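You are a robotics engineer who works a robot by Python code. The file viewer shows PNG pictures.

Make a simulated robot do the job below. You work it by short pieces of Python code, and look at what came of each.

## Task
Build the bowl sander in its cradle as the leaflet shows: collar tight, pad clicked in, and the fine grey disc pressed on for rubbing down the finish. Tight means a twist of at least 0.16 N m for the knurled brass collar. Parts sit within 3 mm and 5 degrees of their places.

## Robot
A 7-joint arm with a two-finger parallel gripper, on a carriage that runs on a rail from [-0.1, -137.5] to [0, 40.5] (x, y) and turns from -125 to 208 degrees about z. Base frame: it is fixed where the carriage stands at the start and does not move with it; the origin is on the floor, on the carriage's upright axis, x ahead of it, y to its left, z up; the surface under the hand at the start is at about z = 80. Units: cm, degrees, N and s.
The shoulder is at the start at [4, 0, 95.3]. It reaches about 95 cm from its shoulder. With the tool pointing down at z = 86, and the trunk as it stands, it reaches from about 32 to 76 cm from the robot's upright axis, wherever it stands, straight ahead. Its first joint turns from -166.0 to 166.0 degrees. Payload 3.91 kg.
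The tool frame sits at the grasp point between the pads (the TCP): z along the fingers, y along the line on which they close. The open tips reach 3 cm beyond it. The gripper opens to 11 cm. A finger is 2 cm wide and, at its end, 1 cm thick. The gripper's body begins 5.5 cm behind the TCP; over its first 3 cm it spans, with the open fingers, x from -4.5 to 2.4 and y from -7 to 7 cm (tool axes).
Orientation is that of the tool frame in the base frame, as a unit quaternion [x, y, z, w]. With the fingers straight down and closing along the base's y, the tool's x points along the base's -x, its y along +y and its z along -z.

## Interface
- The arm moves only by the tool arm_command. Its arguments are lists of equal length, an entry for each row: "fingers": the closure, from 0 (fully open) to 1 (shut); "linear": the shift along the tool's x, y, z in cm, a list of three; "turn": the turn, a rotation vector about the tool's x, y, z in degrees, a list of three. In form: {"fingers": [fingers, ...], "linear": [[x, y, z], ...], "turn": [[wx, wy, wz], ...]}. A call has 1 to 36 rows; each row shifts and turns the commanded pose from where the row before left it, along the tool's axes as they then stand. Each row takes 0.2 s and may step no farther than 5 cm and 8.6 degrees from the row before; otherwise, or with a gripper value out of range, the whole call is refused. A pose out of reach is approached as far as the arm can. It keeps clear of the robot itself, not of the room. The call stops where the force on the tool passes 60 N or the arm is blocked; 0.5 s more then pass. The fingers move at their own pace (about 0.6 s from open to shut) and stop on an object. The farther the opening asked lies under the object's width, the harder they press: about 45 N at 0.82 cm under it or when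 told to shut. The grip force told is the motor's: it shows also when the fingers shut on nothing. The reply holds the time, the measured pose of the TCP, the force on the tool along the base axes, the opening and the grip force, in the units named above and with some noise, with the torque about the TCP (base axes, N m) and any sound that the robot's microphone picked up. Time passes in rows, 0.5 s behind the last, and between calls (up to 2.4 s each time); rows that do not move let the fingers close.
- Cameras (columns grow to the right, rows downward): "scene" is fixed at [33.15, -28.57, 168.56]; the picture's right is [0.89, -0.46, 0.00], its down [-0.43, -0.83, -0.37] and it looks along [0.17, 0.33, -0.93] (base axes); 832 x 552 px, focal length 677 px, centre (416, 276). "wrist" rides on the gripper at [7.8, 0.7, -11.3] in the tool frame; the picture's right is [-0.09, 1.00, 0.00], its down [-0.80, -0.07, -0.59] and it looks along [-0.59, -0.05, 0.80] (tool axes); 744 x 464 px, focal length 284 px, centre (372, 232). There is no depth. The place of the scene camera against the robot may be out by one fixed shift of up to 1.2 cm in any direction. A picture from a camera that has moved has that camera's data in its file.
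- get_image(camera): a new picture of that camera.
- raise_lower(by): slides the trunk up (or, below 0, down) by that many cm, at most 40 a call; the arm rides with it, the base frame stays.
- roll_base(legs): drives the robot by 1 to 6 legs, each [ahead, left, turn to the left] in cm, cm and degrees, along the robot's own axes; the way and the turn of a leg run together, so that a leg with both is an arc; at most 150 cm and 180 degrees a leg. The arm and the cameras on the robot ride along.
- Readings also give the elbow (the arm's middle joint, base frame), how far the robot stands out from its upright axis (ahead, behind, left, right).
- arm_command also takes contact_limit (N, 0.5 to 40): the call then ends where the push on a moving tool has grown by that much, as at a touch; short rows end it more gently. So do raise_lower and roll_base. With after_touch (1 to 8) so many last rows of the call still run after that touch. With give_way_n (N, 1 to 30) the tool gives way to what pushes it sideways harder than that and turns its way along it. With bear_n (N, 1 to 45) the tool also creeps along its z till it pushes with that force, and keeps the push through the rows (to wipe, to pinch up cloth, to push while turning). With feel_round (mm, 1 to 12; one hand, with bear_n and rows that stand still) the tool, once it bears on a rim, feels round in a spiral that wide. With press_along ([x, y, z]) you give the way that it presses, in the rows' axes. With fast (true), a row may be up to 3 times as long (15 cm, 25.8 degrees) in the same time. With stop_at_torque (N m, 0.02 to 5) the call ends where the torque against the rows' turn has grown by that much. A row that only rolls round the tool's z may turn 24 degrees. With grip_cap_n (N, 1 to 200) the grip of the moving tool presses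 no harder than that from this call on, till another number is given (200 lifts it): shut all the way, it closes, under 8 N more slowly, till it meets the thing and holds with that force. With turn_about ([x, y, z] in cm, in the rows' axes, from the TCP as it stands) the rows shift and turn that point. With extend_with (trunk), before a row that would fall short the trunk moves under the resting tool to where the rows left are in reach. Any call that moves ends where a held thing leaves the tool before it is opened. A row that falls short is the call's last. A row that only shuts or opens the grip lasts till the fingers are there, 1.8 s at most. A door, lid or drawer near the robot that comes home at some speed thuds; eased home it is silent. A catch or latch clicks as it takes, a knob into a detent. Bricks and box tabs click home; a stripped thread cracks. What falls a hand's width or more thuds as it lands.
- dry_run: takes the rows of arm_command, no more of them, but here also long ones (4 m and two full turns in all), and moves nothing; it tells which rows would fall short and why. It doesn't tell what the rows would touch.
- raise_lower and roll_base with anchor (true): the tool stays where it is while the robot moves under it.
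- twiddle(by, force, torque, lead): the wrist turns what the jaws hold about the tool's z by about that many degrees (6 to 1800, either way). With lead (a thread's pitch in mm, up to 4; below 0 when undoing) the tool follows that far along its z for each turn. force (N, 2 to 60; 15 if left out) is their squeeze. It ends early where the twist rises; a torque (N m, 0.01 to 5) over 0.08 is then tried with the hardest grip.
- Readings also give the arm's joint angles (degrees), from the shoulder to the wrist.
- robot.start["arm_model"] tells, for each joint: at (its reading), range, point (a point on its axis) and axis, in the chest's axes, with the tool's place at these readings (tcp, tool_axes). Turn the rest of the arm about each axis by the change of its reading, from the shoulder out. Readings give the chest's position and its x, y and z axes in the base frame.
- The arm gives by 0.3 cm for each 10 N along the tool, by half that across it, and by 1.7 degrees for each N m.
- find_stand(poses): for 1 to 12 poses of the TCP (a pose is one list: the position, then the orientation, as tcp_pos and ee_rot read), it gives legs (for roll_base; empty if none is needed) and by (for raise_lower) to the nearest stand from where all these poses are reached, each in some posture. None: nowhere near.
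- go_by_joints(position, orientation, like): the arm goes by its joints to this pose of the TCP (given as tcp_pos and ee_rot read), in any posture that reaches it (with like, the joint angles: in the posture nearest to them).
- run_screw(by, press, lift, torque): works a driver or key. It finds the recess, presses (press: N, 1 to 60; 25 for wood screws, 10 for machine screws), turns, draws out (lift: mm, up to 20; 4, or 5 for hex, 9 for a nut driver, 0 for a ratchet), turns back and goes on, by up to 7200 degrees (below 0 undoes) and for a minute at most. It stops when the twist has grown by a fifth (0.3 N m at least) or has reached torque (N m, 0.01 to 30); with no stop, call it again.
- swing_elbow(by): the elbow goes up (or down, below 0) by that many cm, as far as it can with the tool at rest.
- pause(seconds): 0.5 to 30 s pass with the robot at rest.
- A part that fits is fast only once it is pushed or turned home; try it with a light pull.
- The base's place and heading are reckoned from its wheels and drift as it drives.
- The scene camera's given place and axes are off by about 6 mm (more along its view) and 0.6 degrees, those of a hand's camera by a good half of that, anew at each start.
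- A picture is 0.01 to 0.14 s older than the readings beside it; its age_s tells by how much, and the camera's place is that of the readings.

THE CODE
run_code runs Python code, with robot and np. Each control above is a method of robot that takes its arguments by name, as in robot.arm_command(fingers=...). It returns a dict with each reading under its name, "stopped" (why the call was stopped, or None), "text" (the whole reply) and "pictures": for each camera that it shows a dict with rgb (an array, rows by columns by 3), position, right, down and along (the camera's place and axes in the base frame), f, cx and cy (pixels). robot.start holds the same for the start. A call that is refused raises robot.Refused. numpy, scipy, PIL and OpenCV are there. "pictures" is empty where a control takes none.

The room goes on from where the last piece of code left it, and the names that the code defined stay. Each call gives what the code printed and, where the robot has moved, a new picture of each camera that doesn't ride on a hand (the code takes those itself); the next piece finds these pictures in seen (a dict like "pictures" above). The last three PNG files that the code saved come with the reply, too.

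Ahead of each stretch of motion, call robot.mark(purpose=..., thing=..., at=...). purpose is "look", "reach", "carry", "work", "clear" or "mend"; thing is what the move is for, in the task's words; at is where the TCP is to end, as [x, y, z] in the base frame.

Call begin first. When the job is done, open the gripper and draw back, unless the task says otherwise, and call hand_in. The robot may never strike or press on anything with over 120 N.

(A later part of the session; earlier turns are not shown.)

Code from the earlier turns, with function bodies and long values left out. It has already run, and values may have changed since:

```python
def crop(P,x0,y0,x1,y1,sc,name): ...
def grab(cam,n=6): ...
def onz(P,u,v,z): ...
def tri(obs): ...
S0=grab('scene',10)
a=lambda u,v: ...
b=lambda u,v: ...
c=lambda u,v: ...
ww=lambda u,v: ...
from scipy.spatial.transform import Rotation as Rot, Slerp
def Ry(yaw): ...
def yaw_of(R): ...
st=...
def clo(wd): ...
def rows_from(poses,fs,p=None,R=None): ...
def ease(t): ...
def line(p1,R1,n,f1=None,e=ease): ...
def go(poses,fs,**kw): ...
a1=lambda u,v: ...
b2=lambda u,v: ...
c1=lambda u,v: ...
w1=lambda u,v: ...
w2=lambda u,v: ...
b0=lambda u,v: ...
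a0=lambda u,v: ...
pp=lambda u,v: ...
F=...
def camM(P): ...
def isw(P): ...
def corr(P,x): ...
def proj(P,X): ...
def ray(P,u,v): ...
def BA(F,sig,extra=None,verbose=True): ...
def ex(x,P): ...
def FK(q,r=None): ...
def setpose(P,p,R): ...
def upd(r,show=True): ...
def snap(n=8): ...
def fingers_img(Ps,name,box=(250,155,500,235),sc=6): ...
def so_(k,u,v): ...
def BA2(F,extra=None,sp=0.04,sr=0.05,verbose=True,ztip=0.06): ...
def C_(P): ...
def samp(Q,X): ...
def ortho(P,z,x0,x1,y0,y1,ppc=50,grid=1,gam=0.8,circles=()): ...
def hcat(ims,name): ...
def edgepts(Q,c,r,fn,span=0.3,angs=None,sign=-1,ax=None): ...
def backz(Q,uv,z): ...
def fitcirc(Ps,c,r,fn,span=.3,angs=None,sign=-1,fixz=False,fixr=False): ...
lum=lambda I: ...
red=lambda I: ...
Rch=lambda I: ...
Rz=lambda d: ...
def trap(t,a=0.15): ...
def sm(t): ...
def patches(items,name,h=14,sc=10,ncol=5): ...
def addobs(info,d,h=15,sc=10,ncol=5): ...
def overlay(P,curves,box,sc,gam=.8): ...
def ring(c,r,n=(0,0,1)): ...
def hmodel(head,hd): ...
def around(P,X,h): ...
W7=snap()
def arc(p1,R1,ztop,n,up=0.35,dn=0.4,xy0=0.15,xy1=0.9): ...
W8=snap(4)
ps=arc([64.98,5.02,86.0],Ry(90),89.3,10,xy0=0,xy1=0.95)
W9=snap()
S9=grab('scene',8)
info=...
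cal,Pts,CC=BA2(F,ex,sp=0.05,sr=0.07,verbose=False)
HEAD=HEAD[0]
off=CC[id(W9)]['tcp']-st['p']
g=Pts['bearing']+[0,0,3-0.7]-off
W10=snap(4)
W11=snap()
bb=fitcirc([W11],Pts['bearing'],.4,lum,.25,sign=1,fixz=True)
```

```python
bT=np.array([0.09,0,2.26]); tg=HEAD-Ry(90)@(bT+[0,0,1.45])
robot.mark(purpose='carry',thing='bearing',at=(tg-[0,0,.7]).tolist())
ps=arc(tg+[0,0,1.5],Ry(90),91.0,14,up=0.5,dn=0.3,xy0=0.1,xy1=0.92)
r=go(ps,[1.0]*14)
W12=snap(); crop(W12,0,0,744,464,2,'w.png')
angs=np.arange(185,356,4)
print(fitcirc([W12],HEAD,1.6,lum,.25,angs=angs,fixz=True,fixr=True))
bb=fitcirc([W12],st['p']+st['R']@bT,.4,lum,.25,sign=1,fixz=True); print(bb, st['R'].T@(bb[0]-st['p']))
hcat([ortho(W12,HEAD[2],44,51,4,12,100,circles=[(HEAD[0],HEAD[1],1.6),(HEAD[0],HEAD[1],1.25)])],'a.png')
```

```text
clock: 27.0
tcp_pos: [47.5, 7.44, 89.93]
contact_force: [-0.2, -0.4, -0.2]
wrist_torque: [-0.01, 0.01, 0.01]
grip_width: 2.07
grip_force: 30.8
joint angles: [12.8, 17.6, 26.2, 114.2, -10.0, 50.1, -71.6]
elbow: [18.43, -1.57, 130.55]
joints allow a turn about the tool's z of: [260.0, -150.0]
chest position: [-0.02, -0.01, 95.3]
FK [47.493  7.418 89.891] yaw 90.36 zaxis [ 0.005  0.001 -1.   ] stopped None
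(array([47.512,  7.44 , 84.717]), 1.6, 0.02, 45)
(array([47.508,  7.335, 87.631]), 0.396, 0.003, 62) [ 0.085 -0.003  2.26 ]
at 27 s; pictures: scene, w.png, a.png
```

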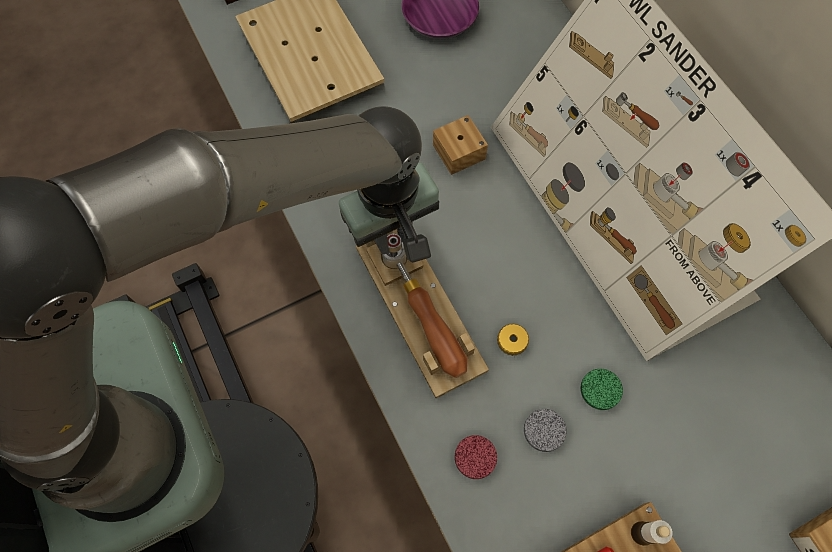

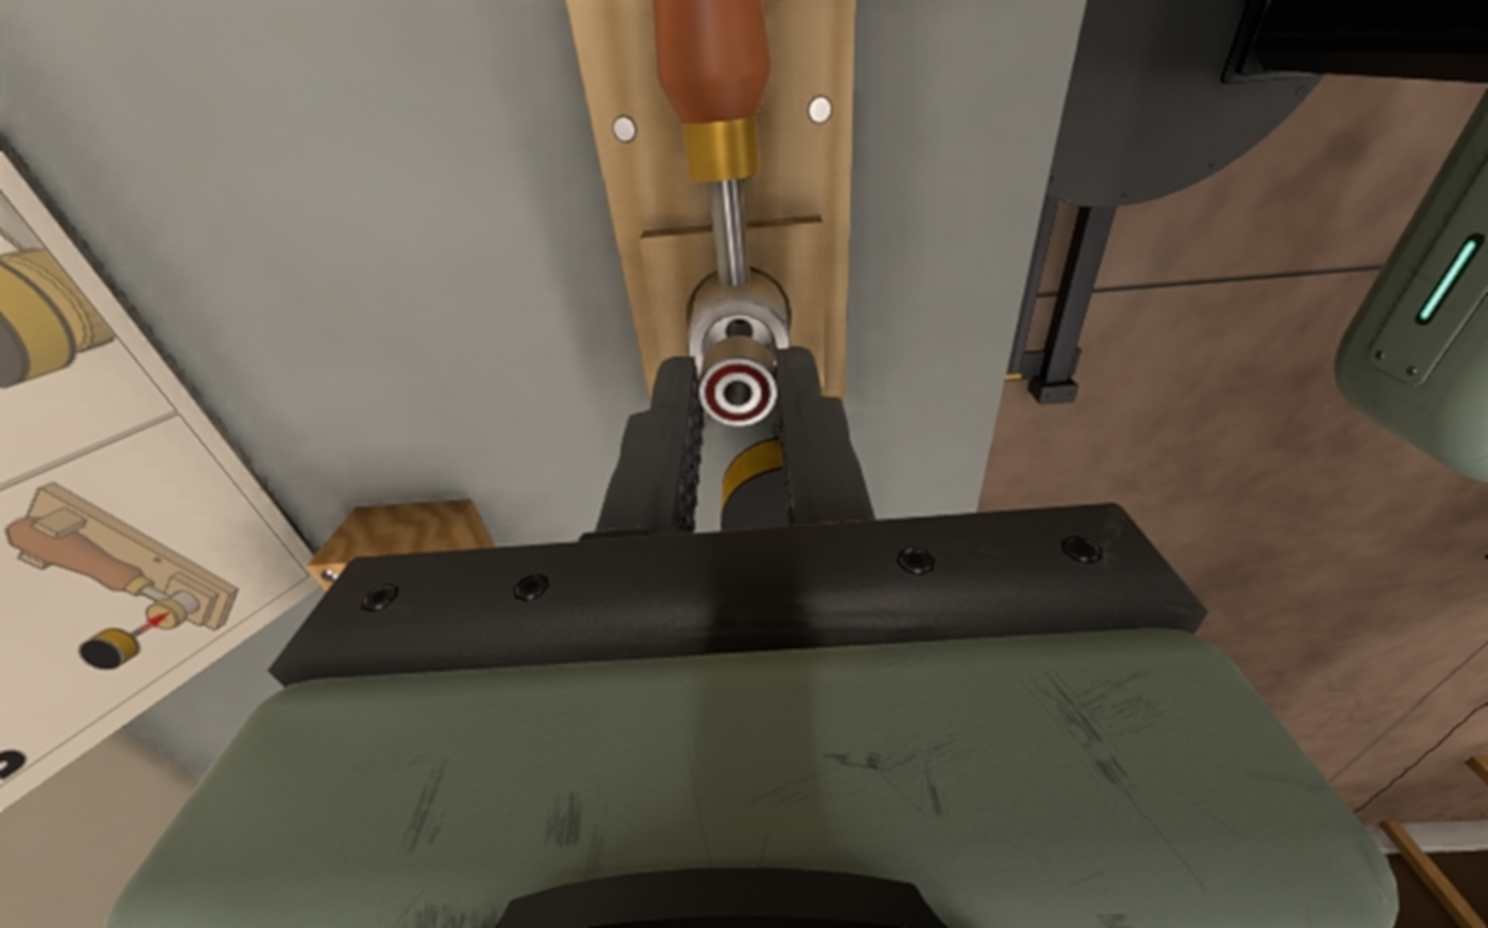

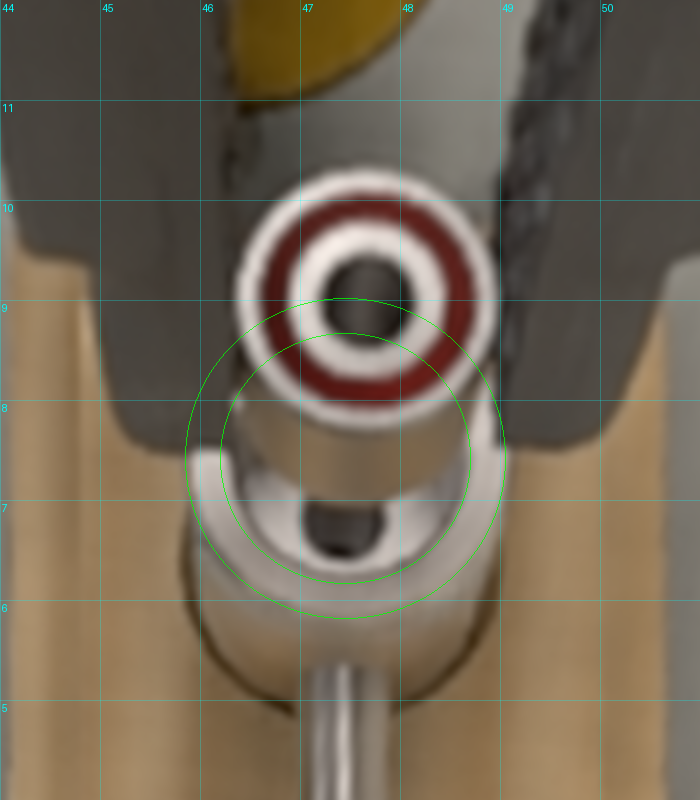

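```python
p0=st['p'].copy(); zs=[.4,.8,1.15,1.4,1.6,1.8,2.0,2.15,2.3]
ps=[(np.r_[p0[:2]+np.array([-0.02,0.10])*min(1,(i+1)/2),p0[2]-z],Ry(90.3)) for i,z in enumerate(zs)]
r=go(ps,[1.0]*len(ps),contact_limit=8)
W13=snap(); crop(W13,272,110,472,280,6,'w.png')
bb=fitcirc([W13],st['p']+st['R']@bT,.4,lum,.25,sign=1,fixz=True); print(bb, st['R'].T@(bb[0]-st['p']))
```

```text
clock: 28.9
tcp_pos: [47.42, 7.61, 87.68]
contact_force: [0.0, -0.6, 3.4]
wrist_torque: [0.04, -0.06, 0.0]
grip_width: 2.07
grip_force: 30.3
joint angles: [11.6, 19.7, 25.5, 115.3, -11.8, 47.5, -69.7]
elbow: [20.28, -1.43, 129.91]
joints allow a turn about the tool's z of: [310.0, -150.0]
chest position: [-0.03, -0.01, 95.31]
FK [47.422  7.613 87.779] yaw 90.33 zaxis [-0.001 -0.006 -1.   ] stopped None
(array([47.424,  7.512, 85.52 ]), 0.386, 0.006, 62) [ 0.086 -0.003  2.26 ]
at 29 s; pictures: scene, w.png
```

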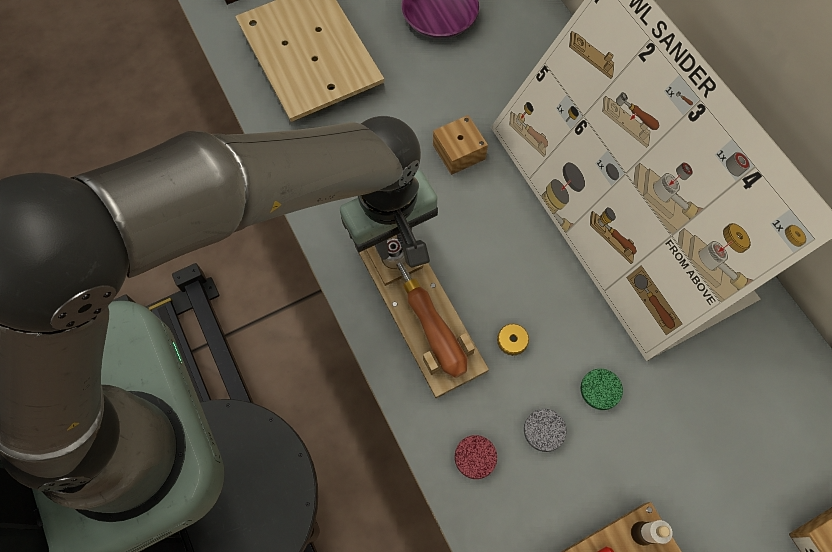

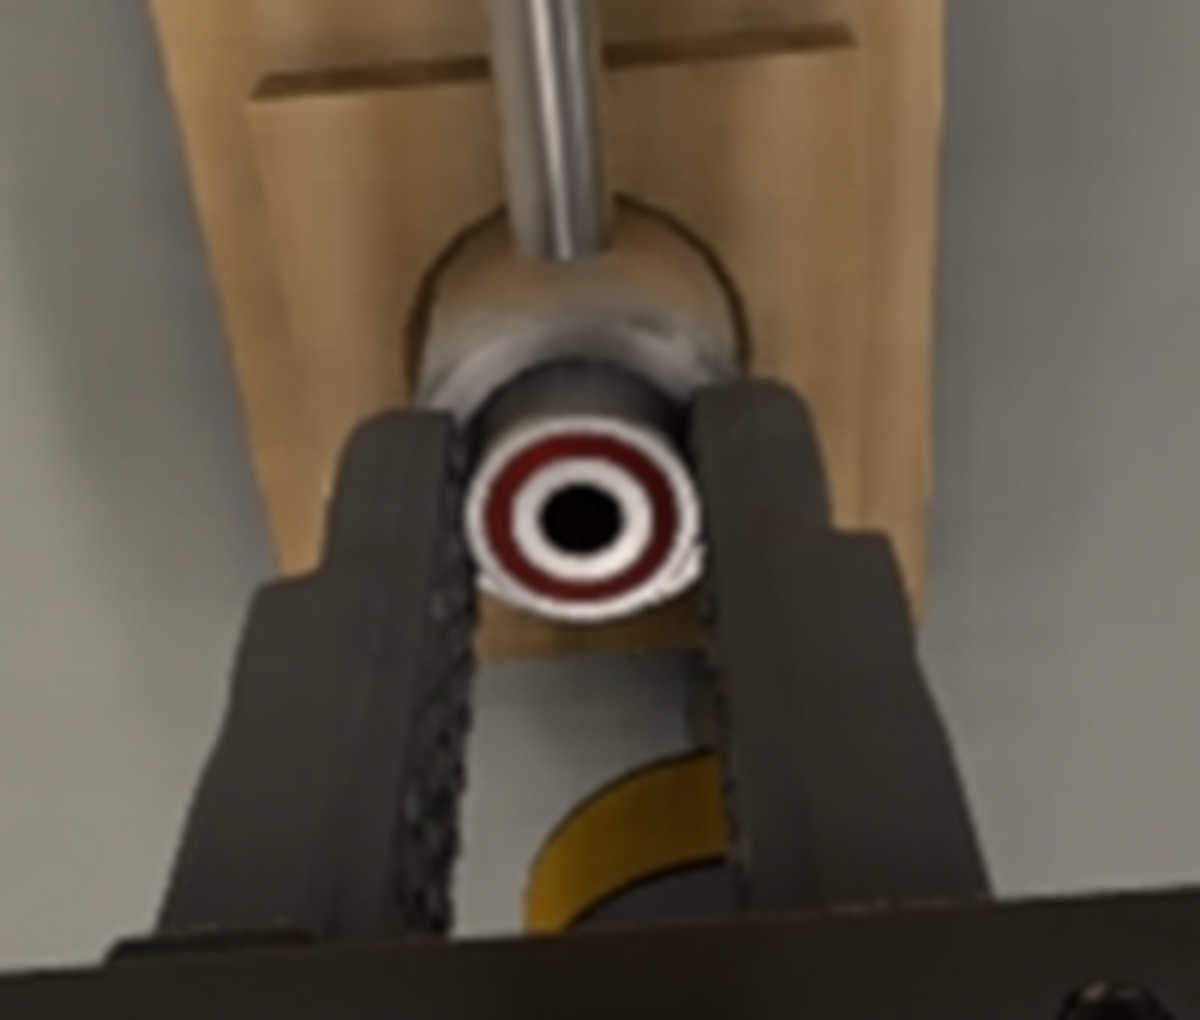

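```python
p0=st['p'].copy(); R0=st['R'].copy()
robot.mark(purpose='clear',thing='bearing',at=(p0+[0,0,1.5]).tolist())
r=go([(p0+[0,0,z],R0) for z in (.1,.12,.15,.8,1.5)],[clo(3.2)]*5)
W14=snap(); S14=grab('scene',8); crop(W14,272,110,472,280,6,'w.png')
for z in (85.5,85.1,84.7): print(z,fitcirc([W14],[47.45,7.48,z],.4,lum,.25,sign=1,fixz=True))
hcat([ortho(P,HEAD[2],44,51,4,12,100,circles=[(HEAD[0],HEAD[1],1.6),(HEAD[0],HEAD[1],1.25)]) for P in (W14,S14)],'a.png')
```

```text
clock: 30.5
tcp_pos: [47.42, 7.65, 89.08]
contact_force: [0.0, 0.7, -1.1]
wrist_torque: [-0.02, 0.01, 0.0]
grip_width: 3.16
grip_force: 0.0
joint angles: [12.1, 18.4, 25.9, 114.5, -10.9, 49.4, -70.6]
elbow: [19.05, -1.38, 130.25]
joints allow a turn about the tool's z of: [260.0, -150.0]
chest position: [-0.01, -0.01, 95.3]
FK [47.472  7.566 89.14 ] yaw 90.36 zaxis [ 0.    -0.006 -1.   ] stopped None
85.5 (array([47.451,  7.378, 85.5  ]), 0.599, 0.049, 58)
85.1 (array([47.456,  7.283, 85.1  ]), 0.376, 0.0, 62)
84.7 (array([47.474,  7.477, 84.7  ]), 0.386, 0.006, 62)
at 31 s; pictures: scene, w.png, a.png
```

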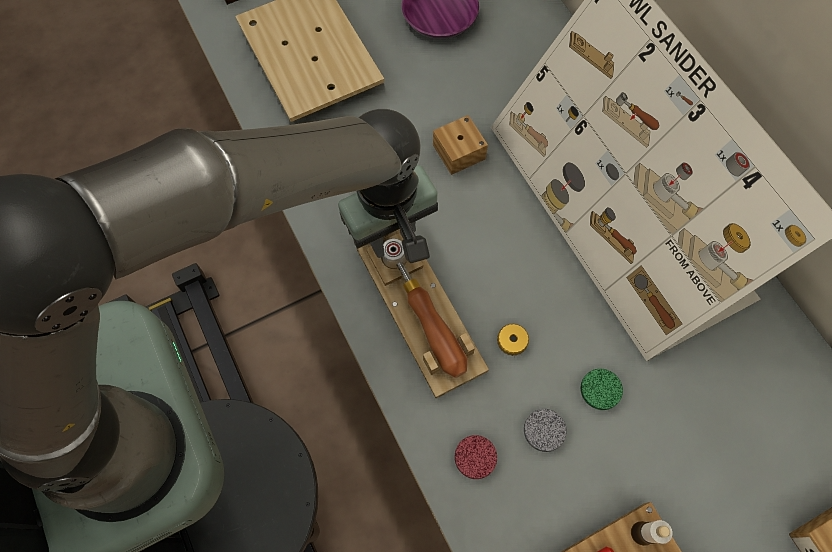

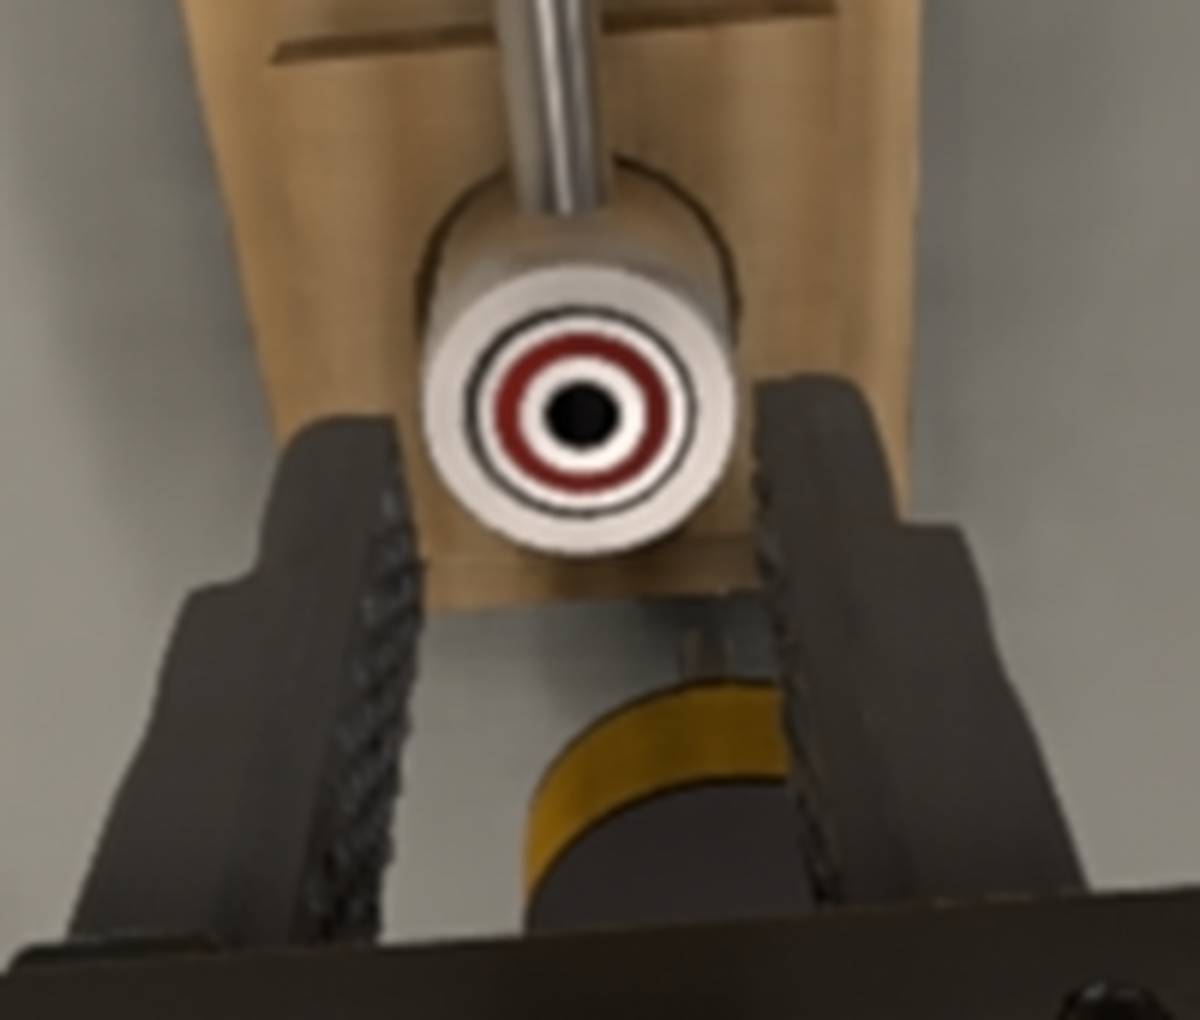

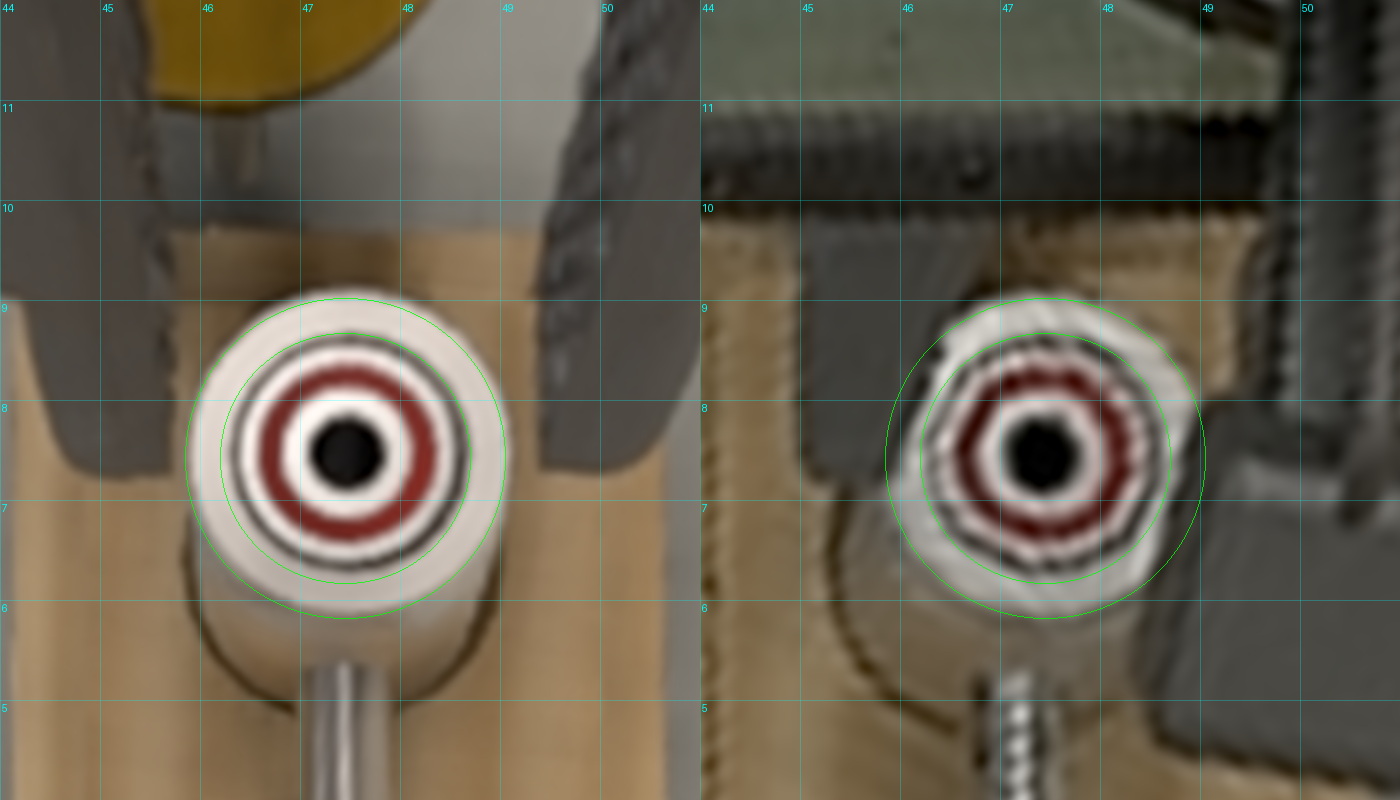

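```python
print(fitcirc([W14],HEAD,1.55,lum,.2,fixz=True),fitcirc([S14],HEAD,.4,lum,.2,sign=1,fixz=True))
COL=Pts['collar'].copy(); print(fitcirc([S14],COL,2.,Rch,.3,fixz=True),fitcirc([S0],COL,2.,Rch,.3,fixz=True))
robot.mark(purpose='reach',thing='knurled brass collar',at=[COL[0],COL[1],83.15])
ps=arc([COL[0],COL[1],85.6],Ry(115),89.8,12,up=.25,dn=.5,xy0=0,xy1=.95)
r=go(ps,list(np.linspace(clo(3.2),clo(5.6),7))+[clo(5.6)]*5)
W15=snap(); S15=grab('scene',8); crop(W15,0,0,744,464,2,'w.png')
print(fitcirc([W15],COL,2.05,red,.3,fixz=True,angs=np.arange(25,205,3)),fitcirc([W15],COL,.55,Rch,.25,fixz=True,sign=1))
hcat([ortho(W15,COL[2],53,60,-14,-7,100,circles=[(COL[0],COL[1],2.1)]),ortho(W7,COL[2],53,60,-14,-7,100,circles=[(COL[0],COL[1],2.1)])],'a.png')
```

```text
(array([47.501,  7.477, 84.717]), 1.594, 0.006, 62) (array([47.416,  7.455, 84.717]), 0.406, 0.007, 62)
(array([ 56.523, -10.303,  81.132]), 1.959, 0.013, 62) (array([ 56.522, -10.305,  81.132]), 1.958, 0.014, 62)
clock: 33.3
tcp_pos: [56.46, -10.25, 85.43]
contact_force: [1.0, -0.6, 0.7]
wrist_torque: [0.02, -0.01, 0.01]
grip_width: 5.59
grip_force: 0.1
joint angles: [29.1, 34.0, 24.5, 97.0, -16.8, 53.2, -112.8]
elbow: [25.9, -10.26, 124.95]
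joints allow a turn about the tool's z of: [340.0, -90.0]
chest position: [-0.02, -0.01, 95.3]
FK [ 56.459 -10.325  85.44 ] yaw 114.82 zaxis [-0.009  0.002 -1.   ] stopped None
(array([ 56.523, -10.38 ,  81.132]), 2.021, 0.013, 62) (array([ 56.502, -10.336,  81.132]), 0.54, 0.003, 62)
at 33 s; pictures: scene, w.png, a.png
```

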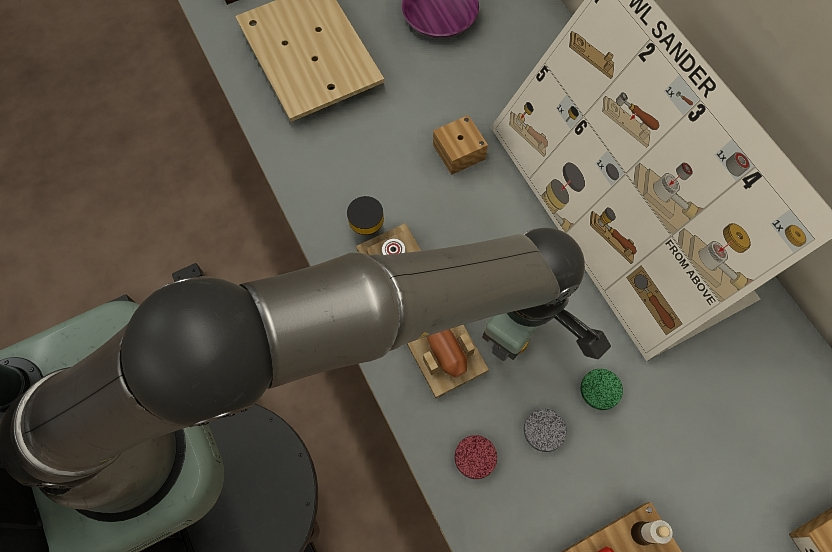

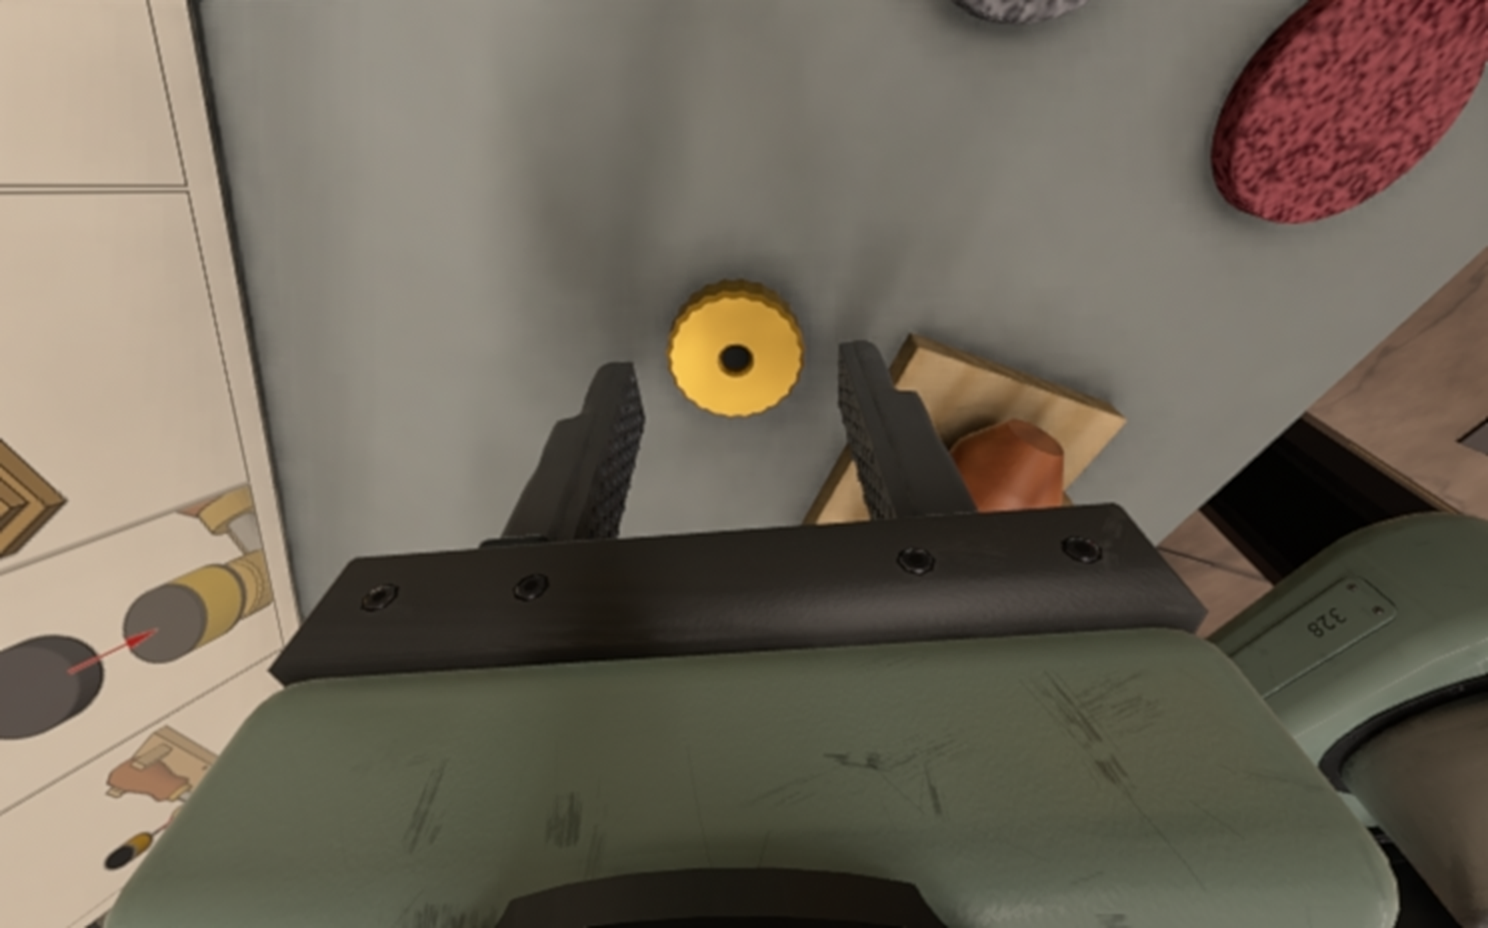

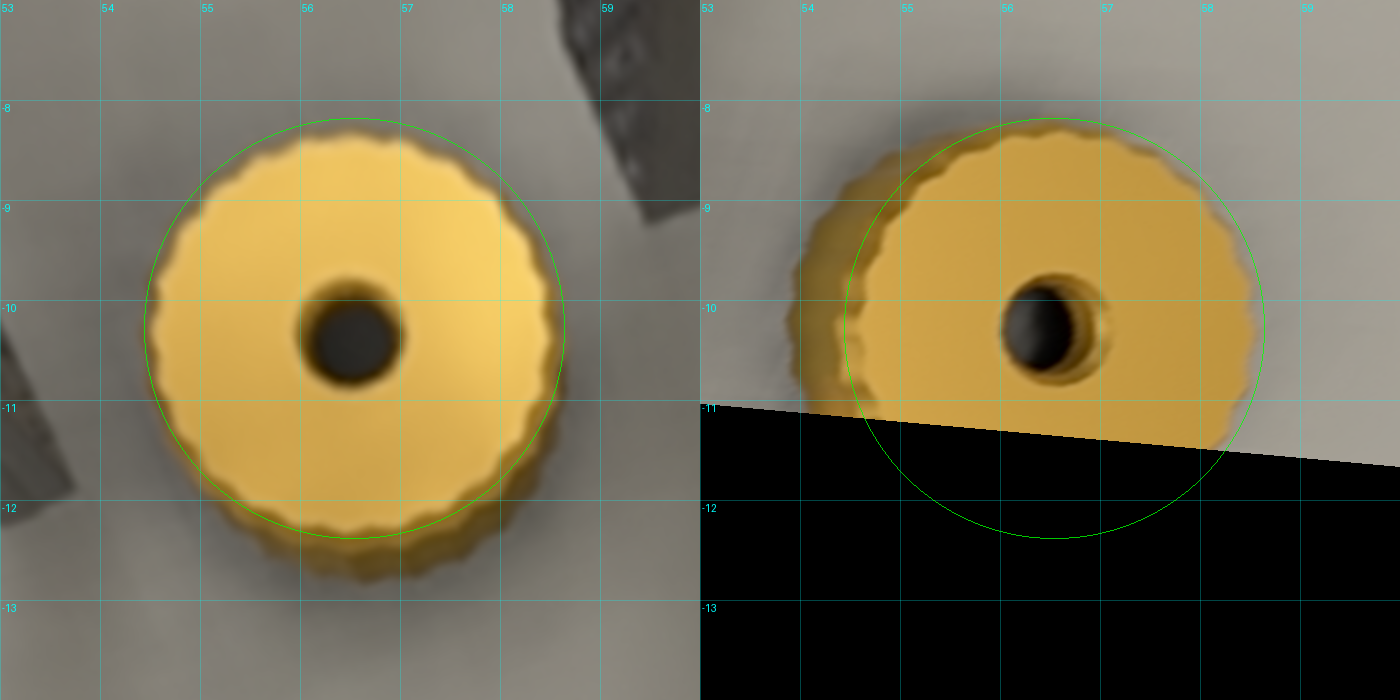

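```python
def partR(R1,k):
    return Rot.from_rotvec(Rot.from_matrix(R1@st['R'].T).as_rotvec()*np.array([k,k,1])).as_matrix()@st['R']
g=np.array([56.50,-10.33,83.17])
r=go(*line(g,partR(Ry(115),.7),4,clo(5.2)))
W16=snap(4); bb=fitcirc([W16],[56.5,-10.34,COL[2]],.55,Rch,.25,fixz=True,sign=1); print(bb, st['R'].T@(bb[0]-st['p']))
if np.linalg.norm(bb[0][:2]-st['p'][:2])<0.25 and bb[2]<0.02 and abs(bb[1]-.54)<.06:
    r=upd(robot.arm_command(fingers=[1.0],linear=[[0,0,0]],turn=[[0,0,0]],grip_cap_n=35)); st['f']=1.0
W17=snap(); crop(W17,272,110,472,280,6,'w.png')
bb=fitcirc([W17],[56.5,-10.34,COL[2]],.55,Rch,.25,fixz=True,sign=1); cT=st['R'].T@(bb[0]-st['p']); Rcg=st['R'].copy(); print(bb,cT)
```

```text
clock: 34.4
tcp_pos: [56.51, -10.18, 83.18]
contact_force: [-0.1, -0.2, 0.5]
wrist_torque: [0.0, 0.01, -0.04]
grip_width: 5.3
grip_force: 0.1
joint angles: [28.8, 35.6, 23.9, 98.4, -17.7, 49.6, -112.2]
elbow: [26.6, -10.82, 124.23]
joints allow a turn about the tool's z of: [340.0, -90.0]
chest position: [-0.01, -0.01, 95.3]
FK [ 56.486 -10.292  83.206] yaw 114.87 zaxis [ 0.003  0.004 -1.   ] stopped None
(array([ 56.544, -10.31 ,  81.132]), 0.548, 0.007, 62) [ 0.046 -0.036  2.074]
clock: 35.4
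tcp_pos: [56.55, -10.31, 83.21]
contact_force: [0.8, 0.1, -0.5]
mean force: [-0.4, -0.28, -0.13]
wrist_torque: [-0.01, 0.01, 0.02]
grip_width: 4.09
grip_force: 31.1
joint angles: [28.8, 35.6, 24.0, 98.3, -17.7, 49.7, -112.2]
elbow: [26.6, -10.82, 124.23]
joints allow a turn about the tool's z of: [340.0, -90.0]
chest position: [-0.02, -0.01, 95.3]
FK [ 56.529 -10.232  83.272] yaw 114.91 zaxis [ 0.004  0.005 -1.   ] stopped None
(array([ 56.509, -10.135,  81.132]), 0.552, 0.005, 62) [-0.091 -0.012  2.141]
at 35 s; pictures: scene, w.png
```

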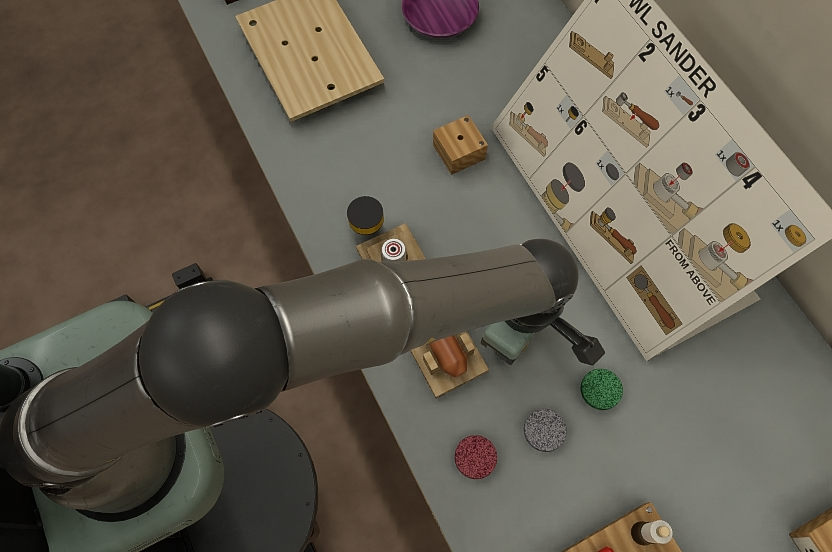

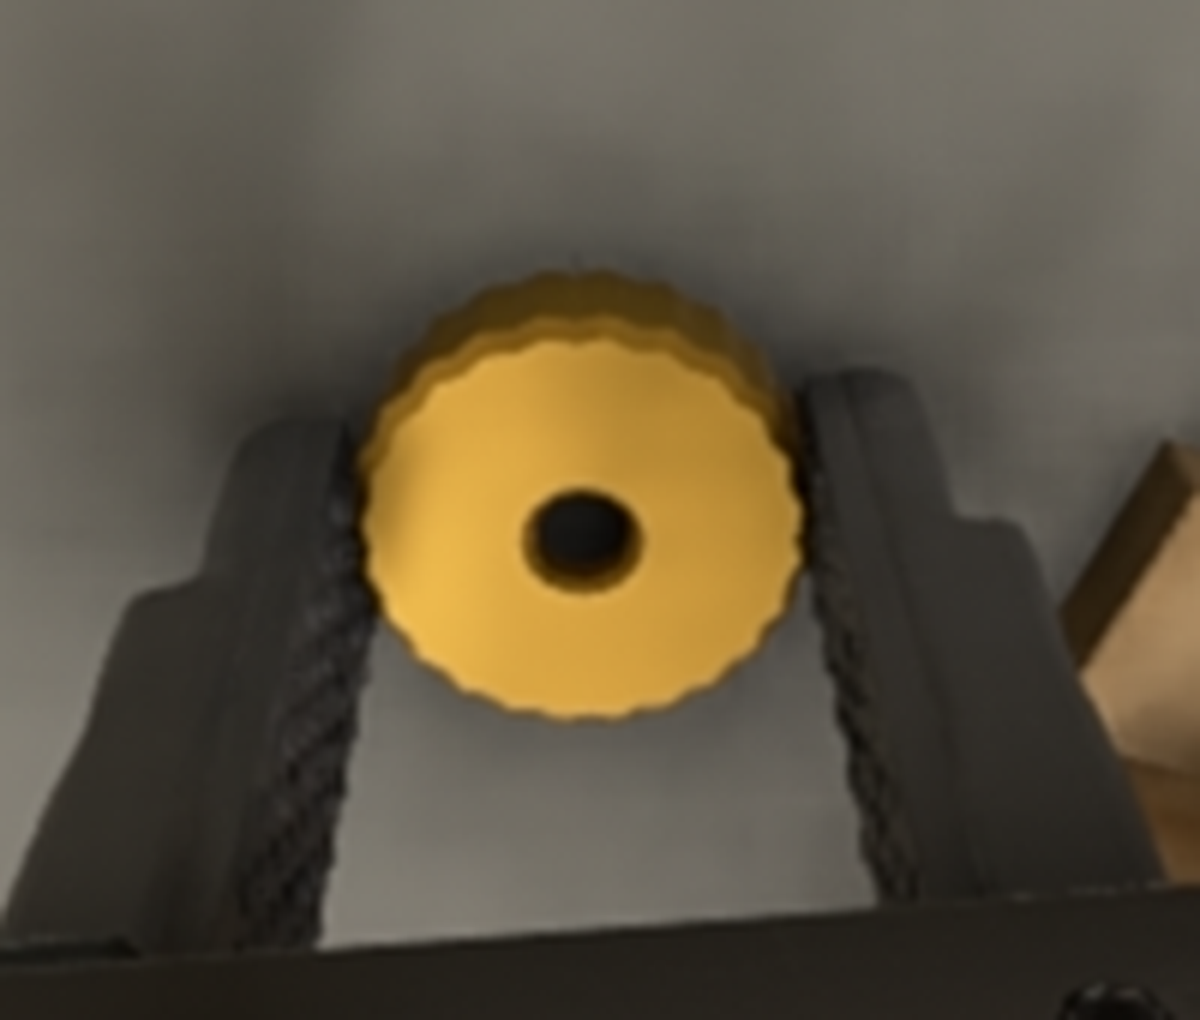

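```python
HEAD=np.array([47.47,7.47,84.72]); cT=np.array([-0.065,0,2.1]); tg=HEAD-Ry(146)@(cT+[0,0,1.2])
robot.mark(purpose='carry',thing='knurled brass collar',at=tg.tolist())
ps=arc(tg+[0,0,2.0],Ry(146),90.6,14,up=0.5,dn=0.3,xy0=0.1,xy1=0.92)
r=go(ps,[1.0]*14)
W18=snap(); S18=grab('scene',6); crop(W18,0,0,744,464,2,'w.png')
bb=fitcirc([W18],st['p']+st['R']@cT,.55,Rch,.25,fixz=True,sign=1); print(bb, st['R'].T@(bb[0]-st['p']))
hcat([ortho(W18,HEAD[2],44,52,3,11,90,circles=[(HEAD[0],HEAD[1],1.6),(HEAD[0],HEAD[1],1.25)]),ortho(W18,82.15,44,52,3,11,90)],'a.png')
info=patches([(W18,k) for k in ('blk_c2','blk_c3','screw1','screw2','cr2')],'b.png',h=15)
```

```text
clock: 38.5
tcp_pos: [47.53, 7.49, 89.87]
contact_force: [0.8, -0.2, -0.9]
wrist_torque: [0.0, 0.0, 0.0]
grip_width: 4.09
grip_force: 31.3
joint angles: [22.2, 19.7, 37.8, 113.9, -15.8, 51.4, -122.1]
elbow: [19.6, -3.73, 130.31]
joints allow a turn about the tool's z of: [360.0, -90.0]
chest position: [-0.01, -0.01, 95.3]
FK [47.579  7.378 89.92 ] yaw 146.04 zaxis [ 0.001 -0.006 -1.   ] stopped None
(array([47.554,  7.39 , 87.82 ]), 0.572, 0.007, 62) [-0.037 -0.006  2.1  ]
at 38 s; pictures: scene, w.png, a.png, b.png
```

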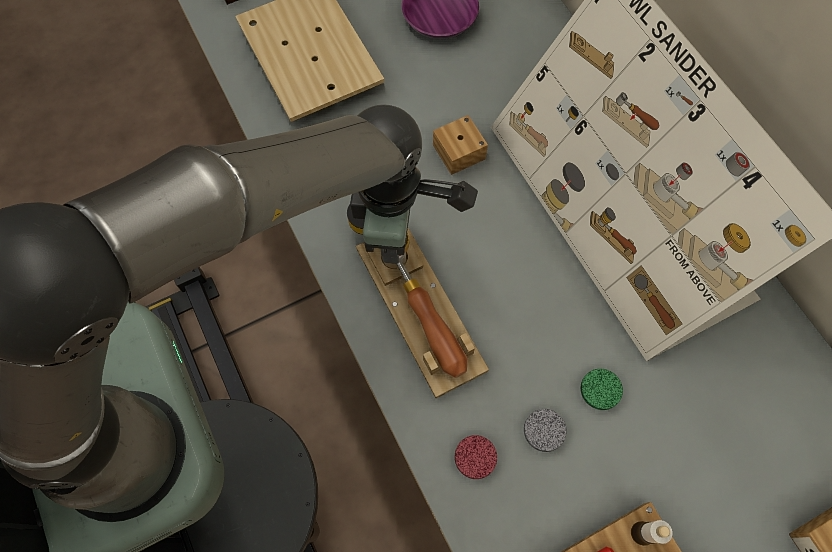

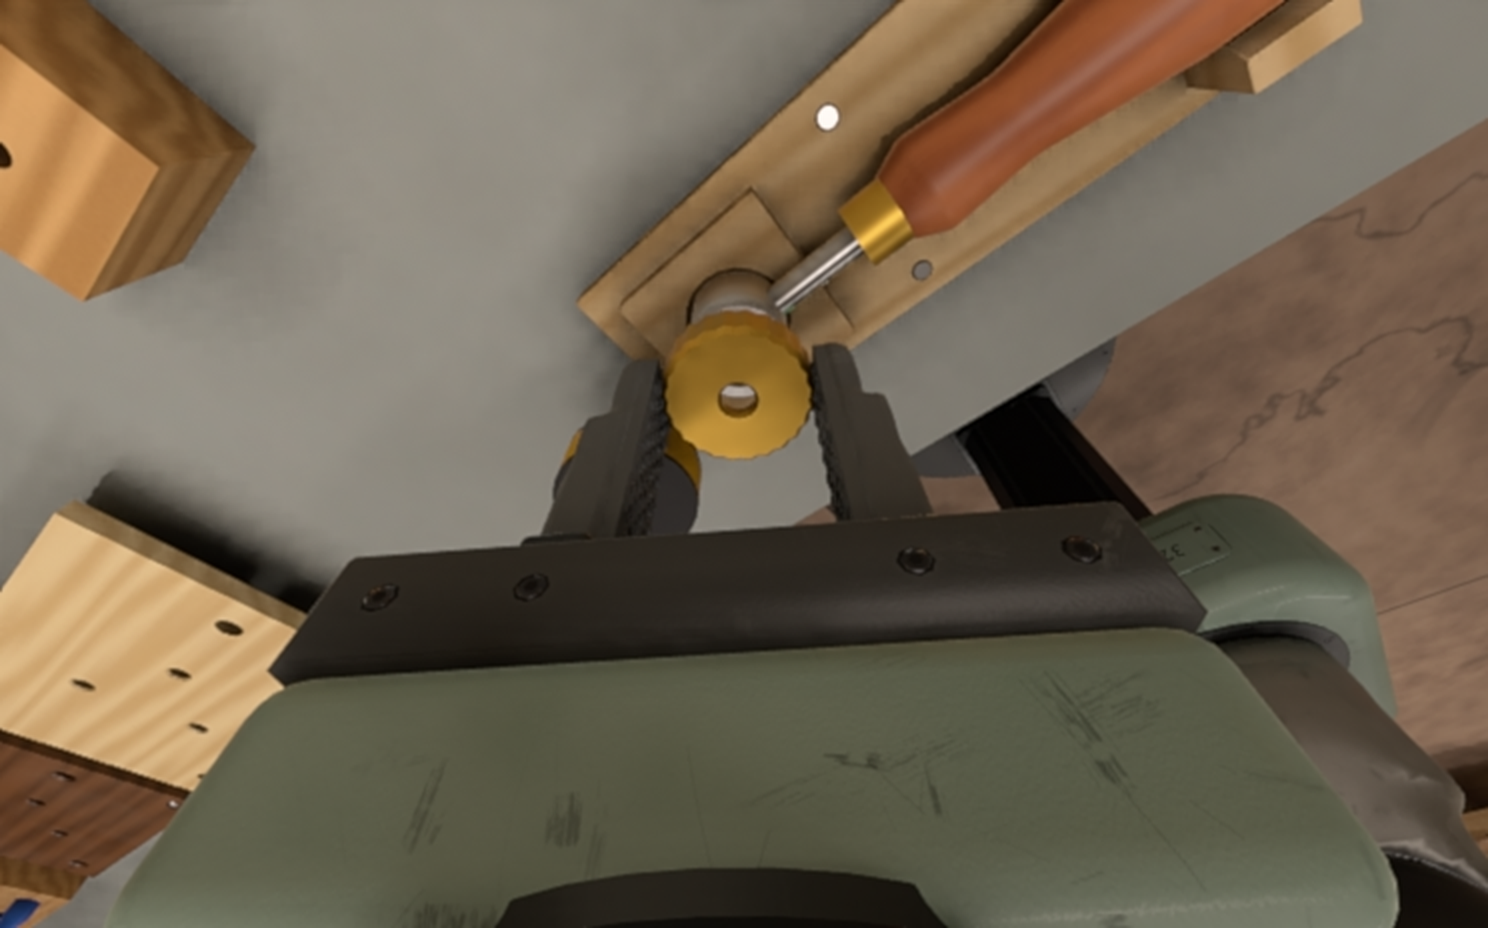

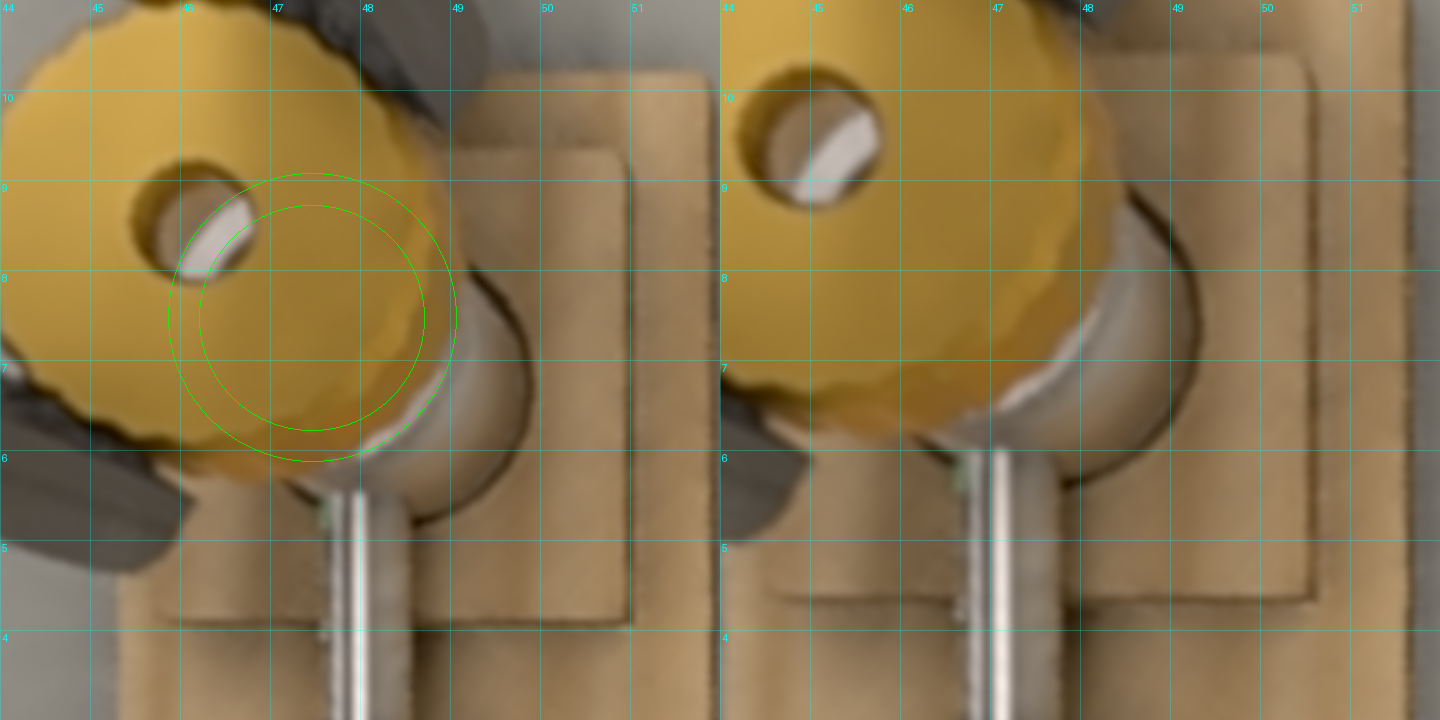

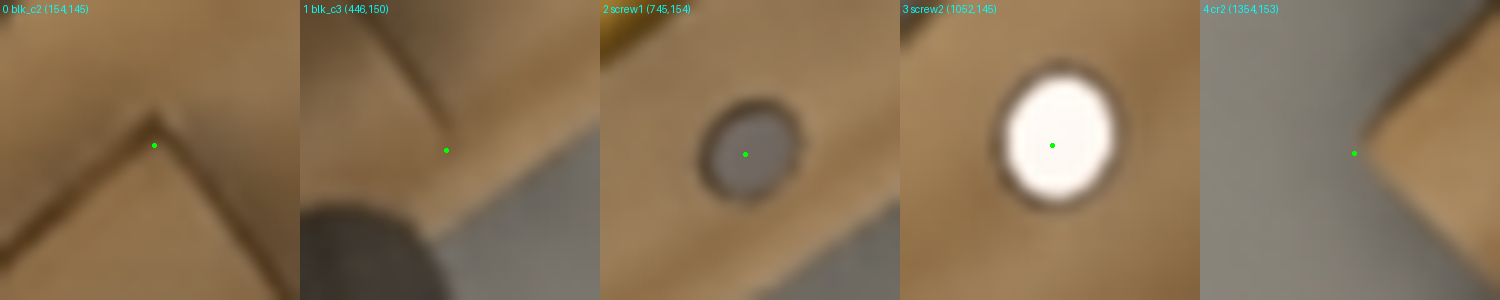

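```python
p0=st['p'].copy(); zs=[.45,.9,1.3,1.6,1.8,1.95,2.1,2.25,2.4,2.55,2.7]
Rt=partR(Rz(146-yaw_of(Rcg))@Rcg,.5)
ps=[(np.r_[p0[:2]+np.array([-0.08,0.01])*min(1,(i+1)/2),p0[2]-z],Rt) for i,z in enumerate(zs)]
r=go(ps,[1.0]*len(ps),contact_limit=6)
W19=snap(); crop(W19,252,100,492,280,6,'w.png')
bb=fitcirc([W19],st['p']+st['R']@cT,.55,Rch,.25,fixz=True,sign=1); print(bb, st['R'].T@(bb[0]-st['p']))
hcat([ortho(W19,82.15,44,52,3,11,90)],'a.png')
```

```text
clock: 41.3
tcp_pos: [47.43, 7.49, 87.54]
contact_force: [-0.2, 0.3, 0.1]
wrist_torque: [0.03, -0.05, 0.0]
grip_width: 4.09
grip_force: 30.7
joint angles: [21.4, 21.8, 36.9, 115.4, -17.3, 48.1, -120.9]
elbow: [20.79, -4.13, 129.42]
joints allow a turn about the tool's z of: [360.0, -90.0]
chest position: [-0.02, -0.01, 95.3]
stopped in row 11: the force on the tool changed by as much as was asked; the commanded pose now lies on the row's line, as far along as the tool got
FK [47.501  7.426 87.657] yaw 146.08 zaxis [ 0.001  0.003 -1.   ] stopped stopped in row 11: the force on the tool changed by as much as was asked; the commanded pose now lies on the row's line, as far along as the tool got
(array([47.449,  7.478, 85.557]), 0.548, 0.006, 62) [-0.071 -0.008  2.1  ]
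at 41 s; pictures: scene, w.png, a.png
```

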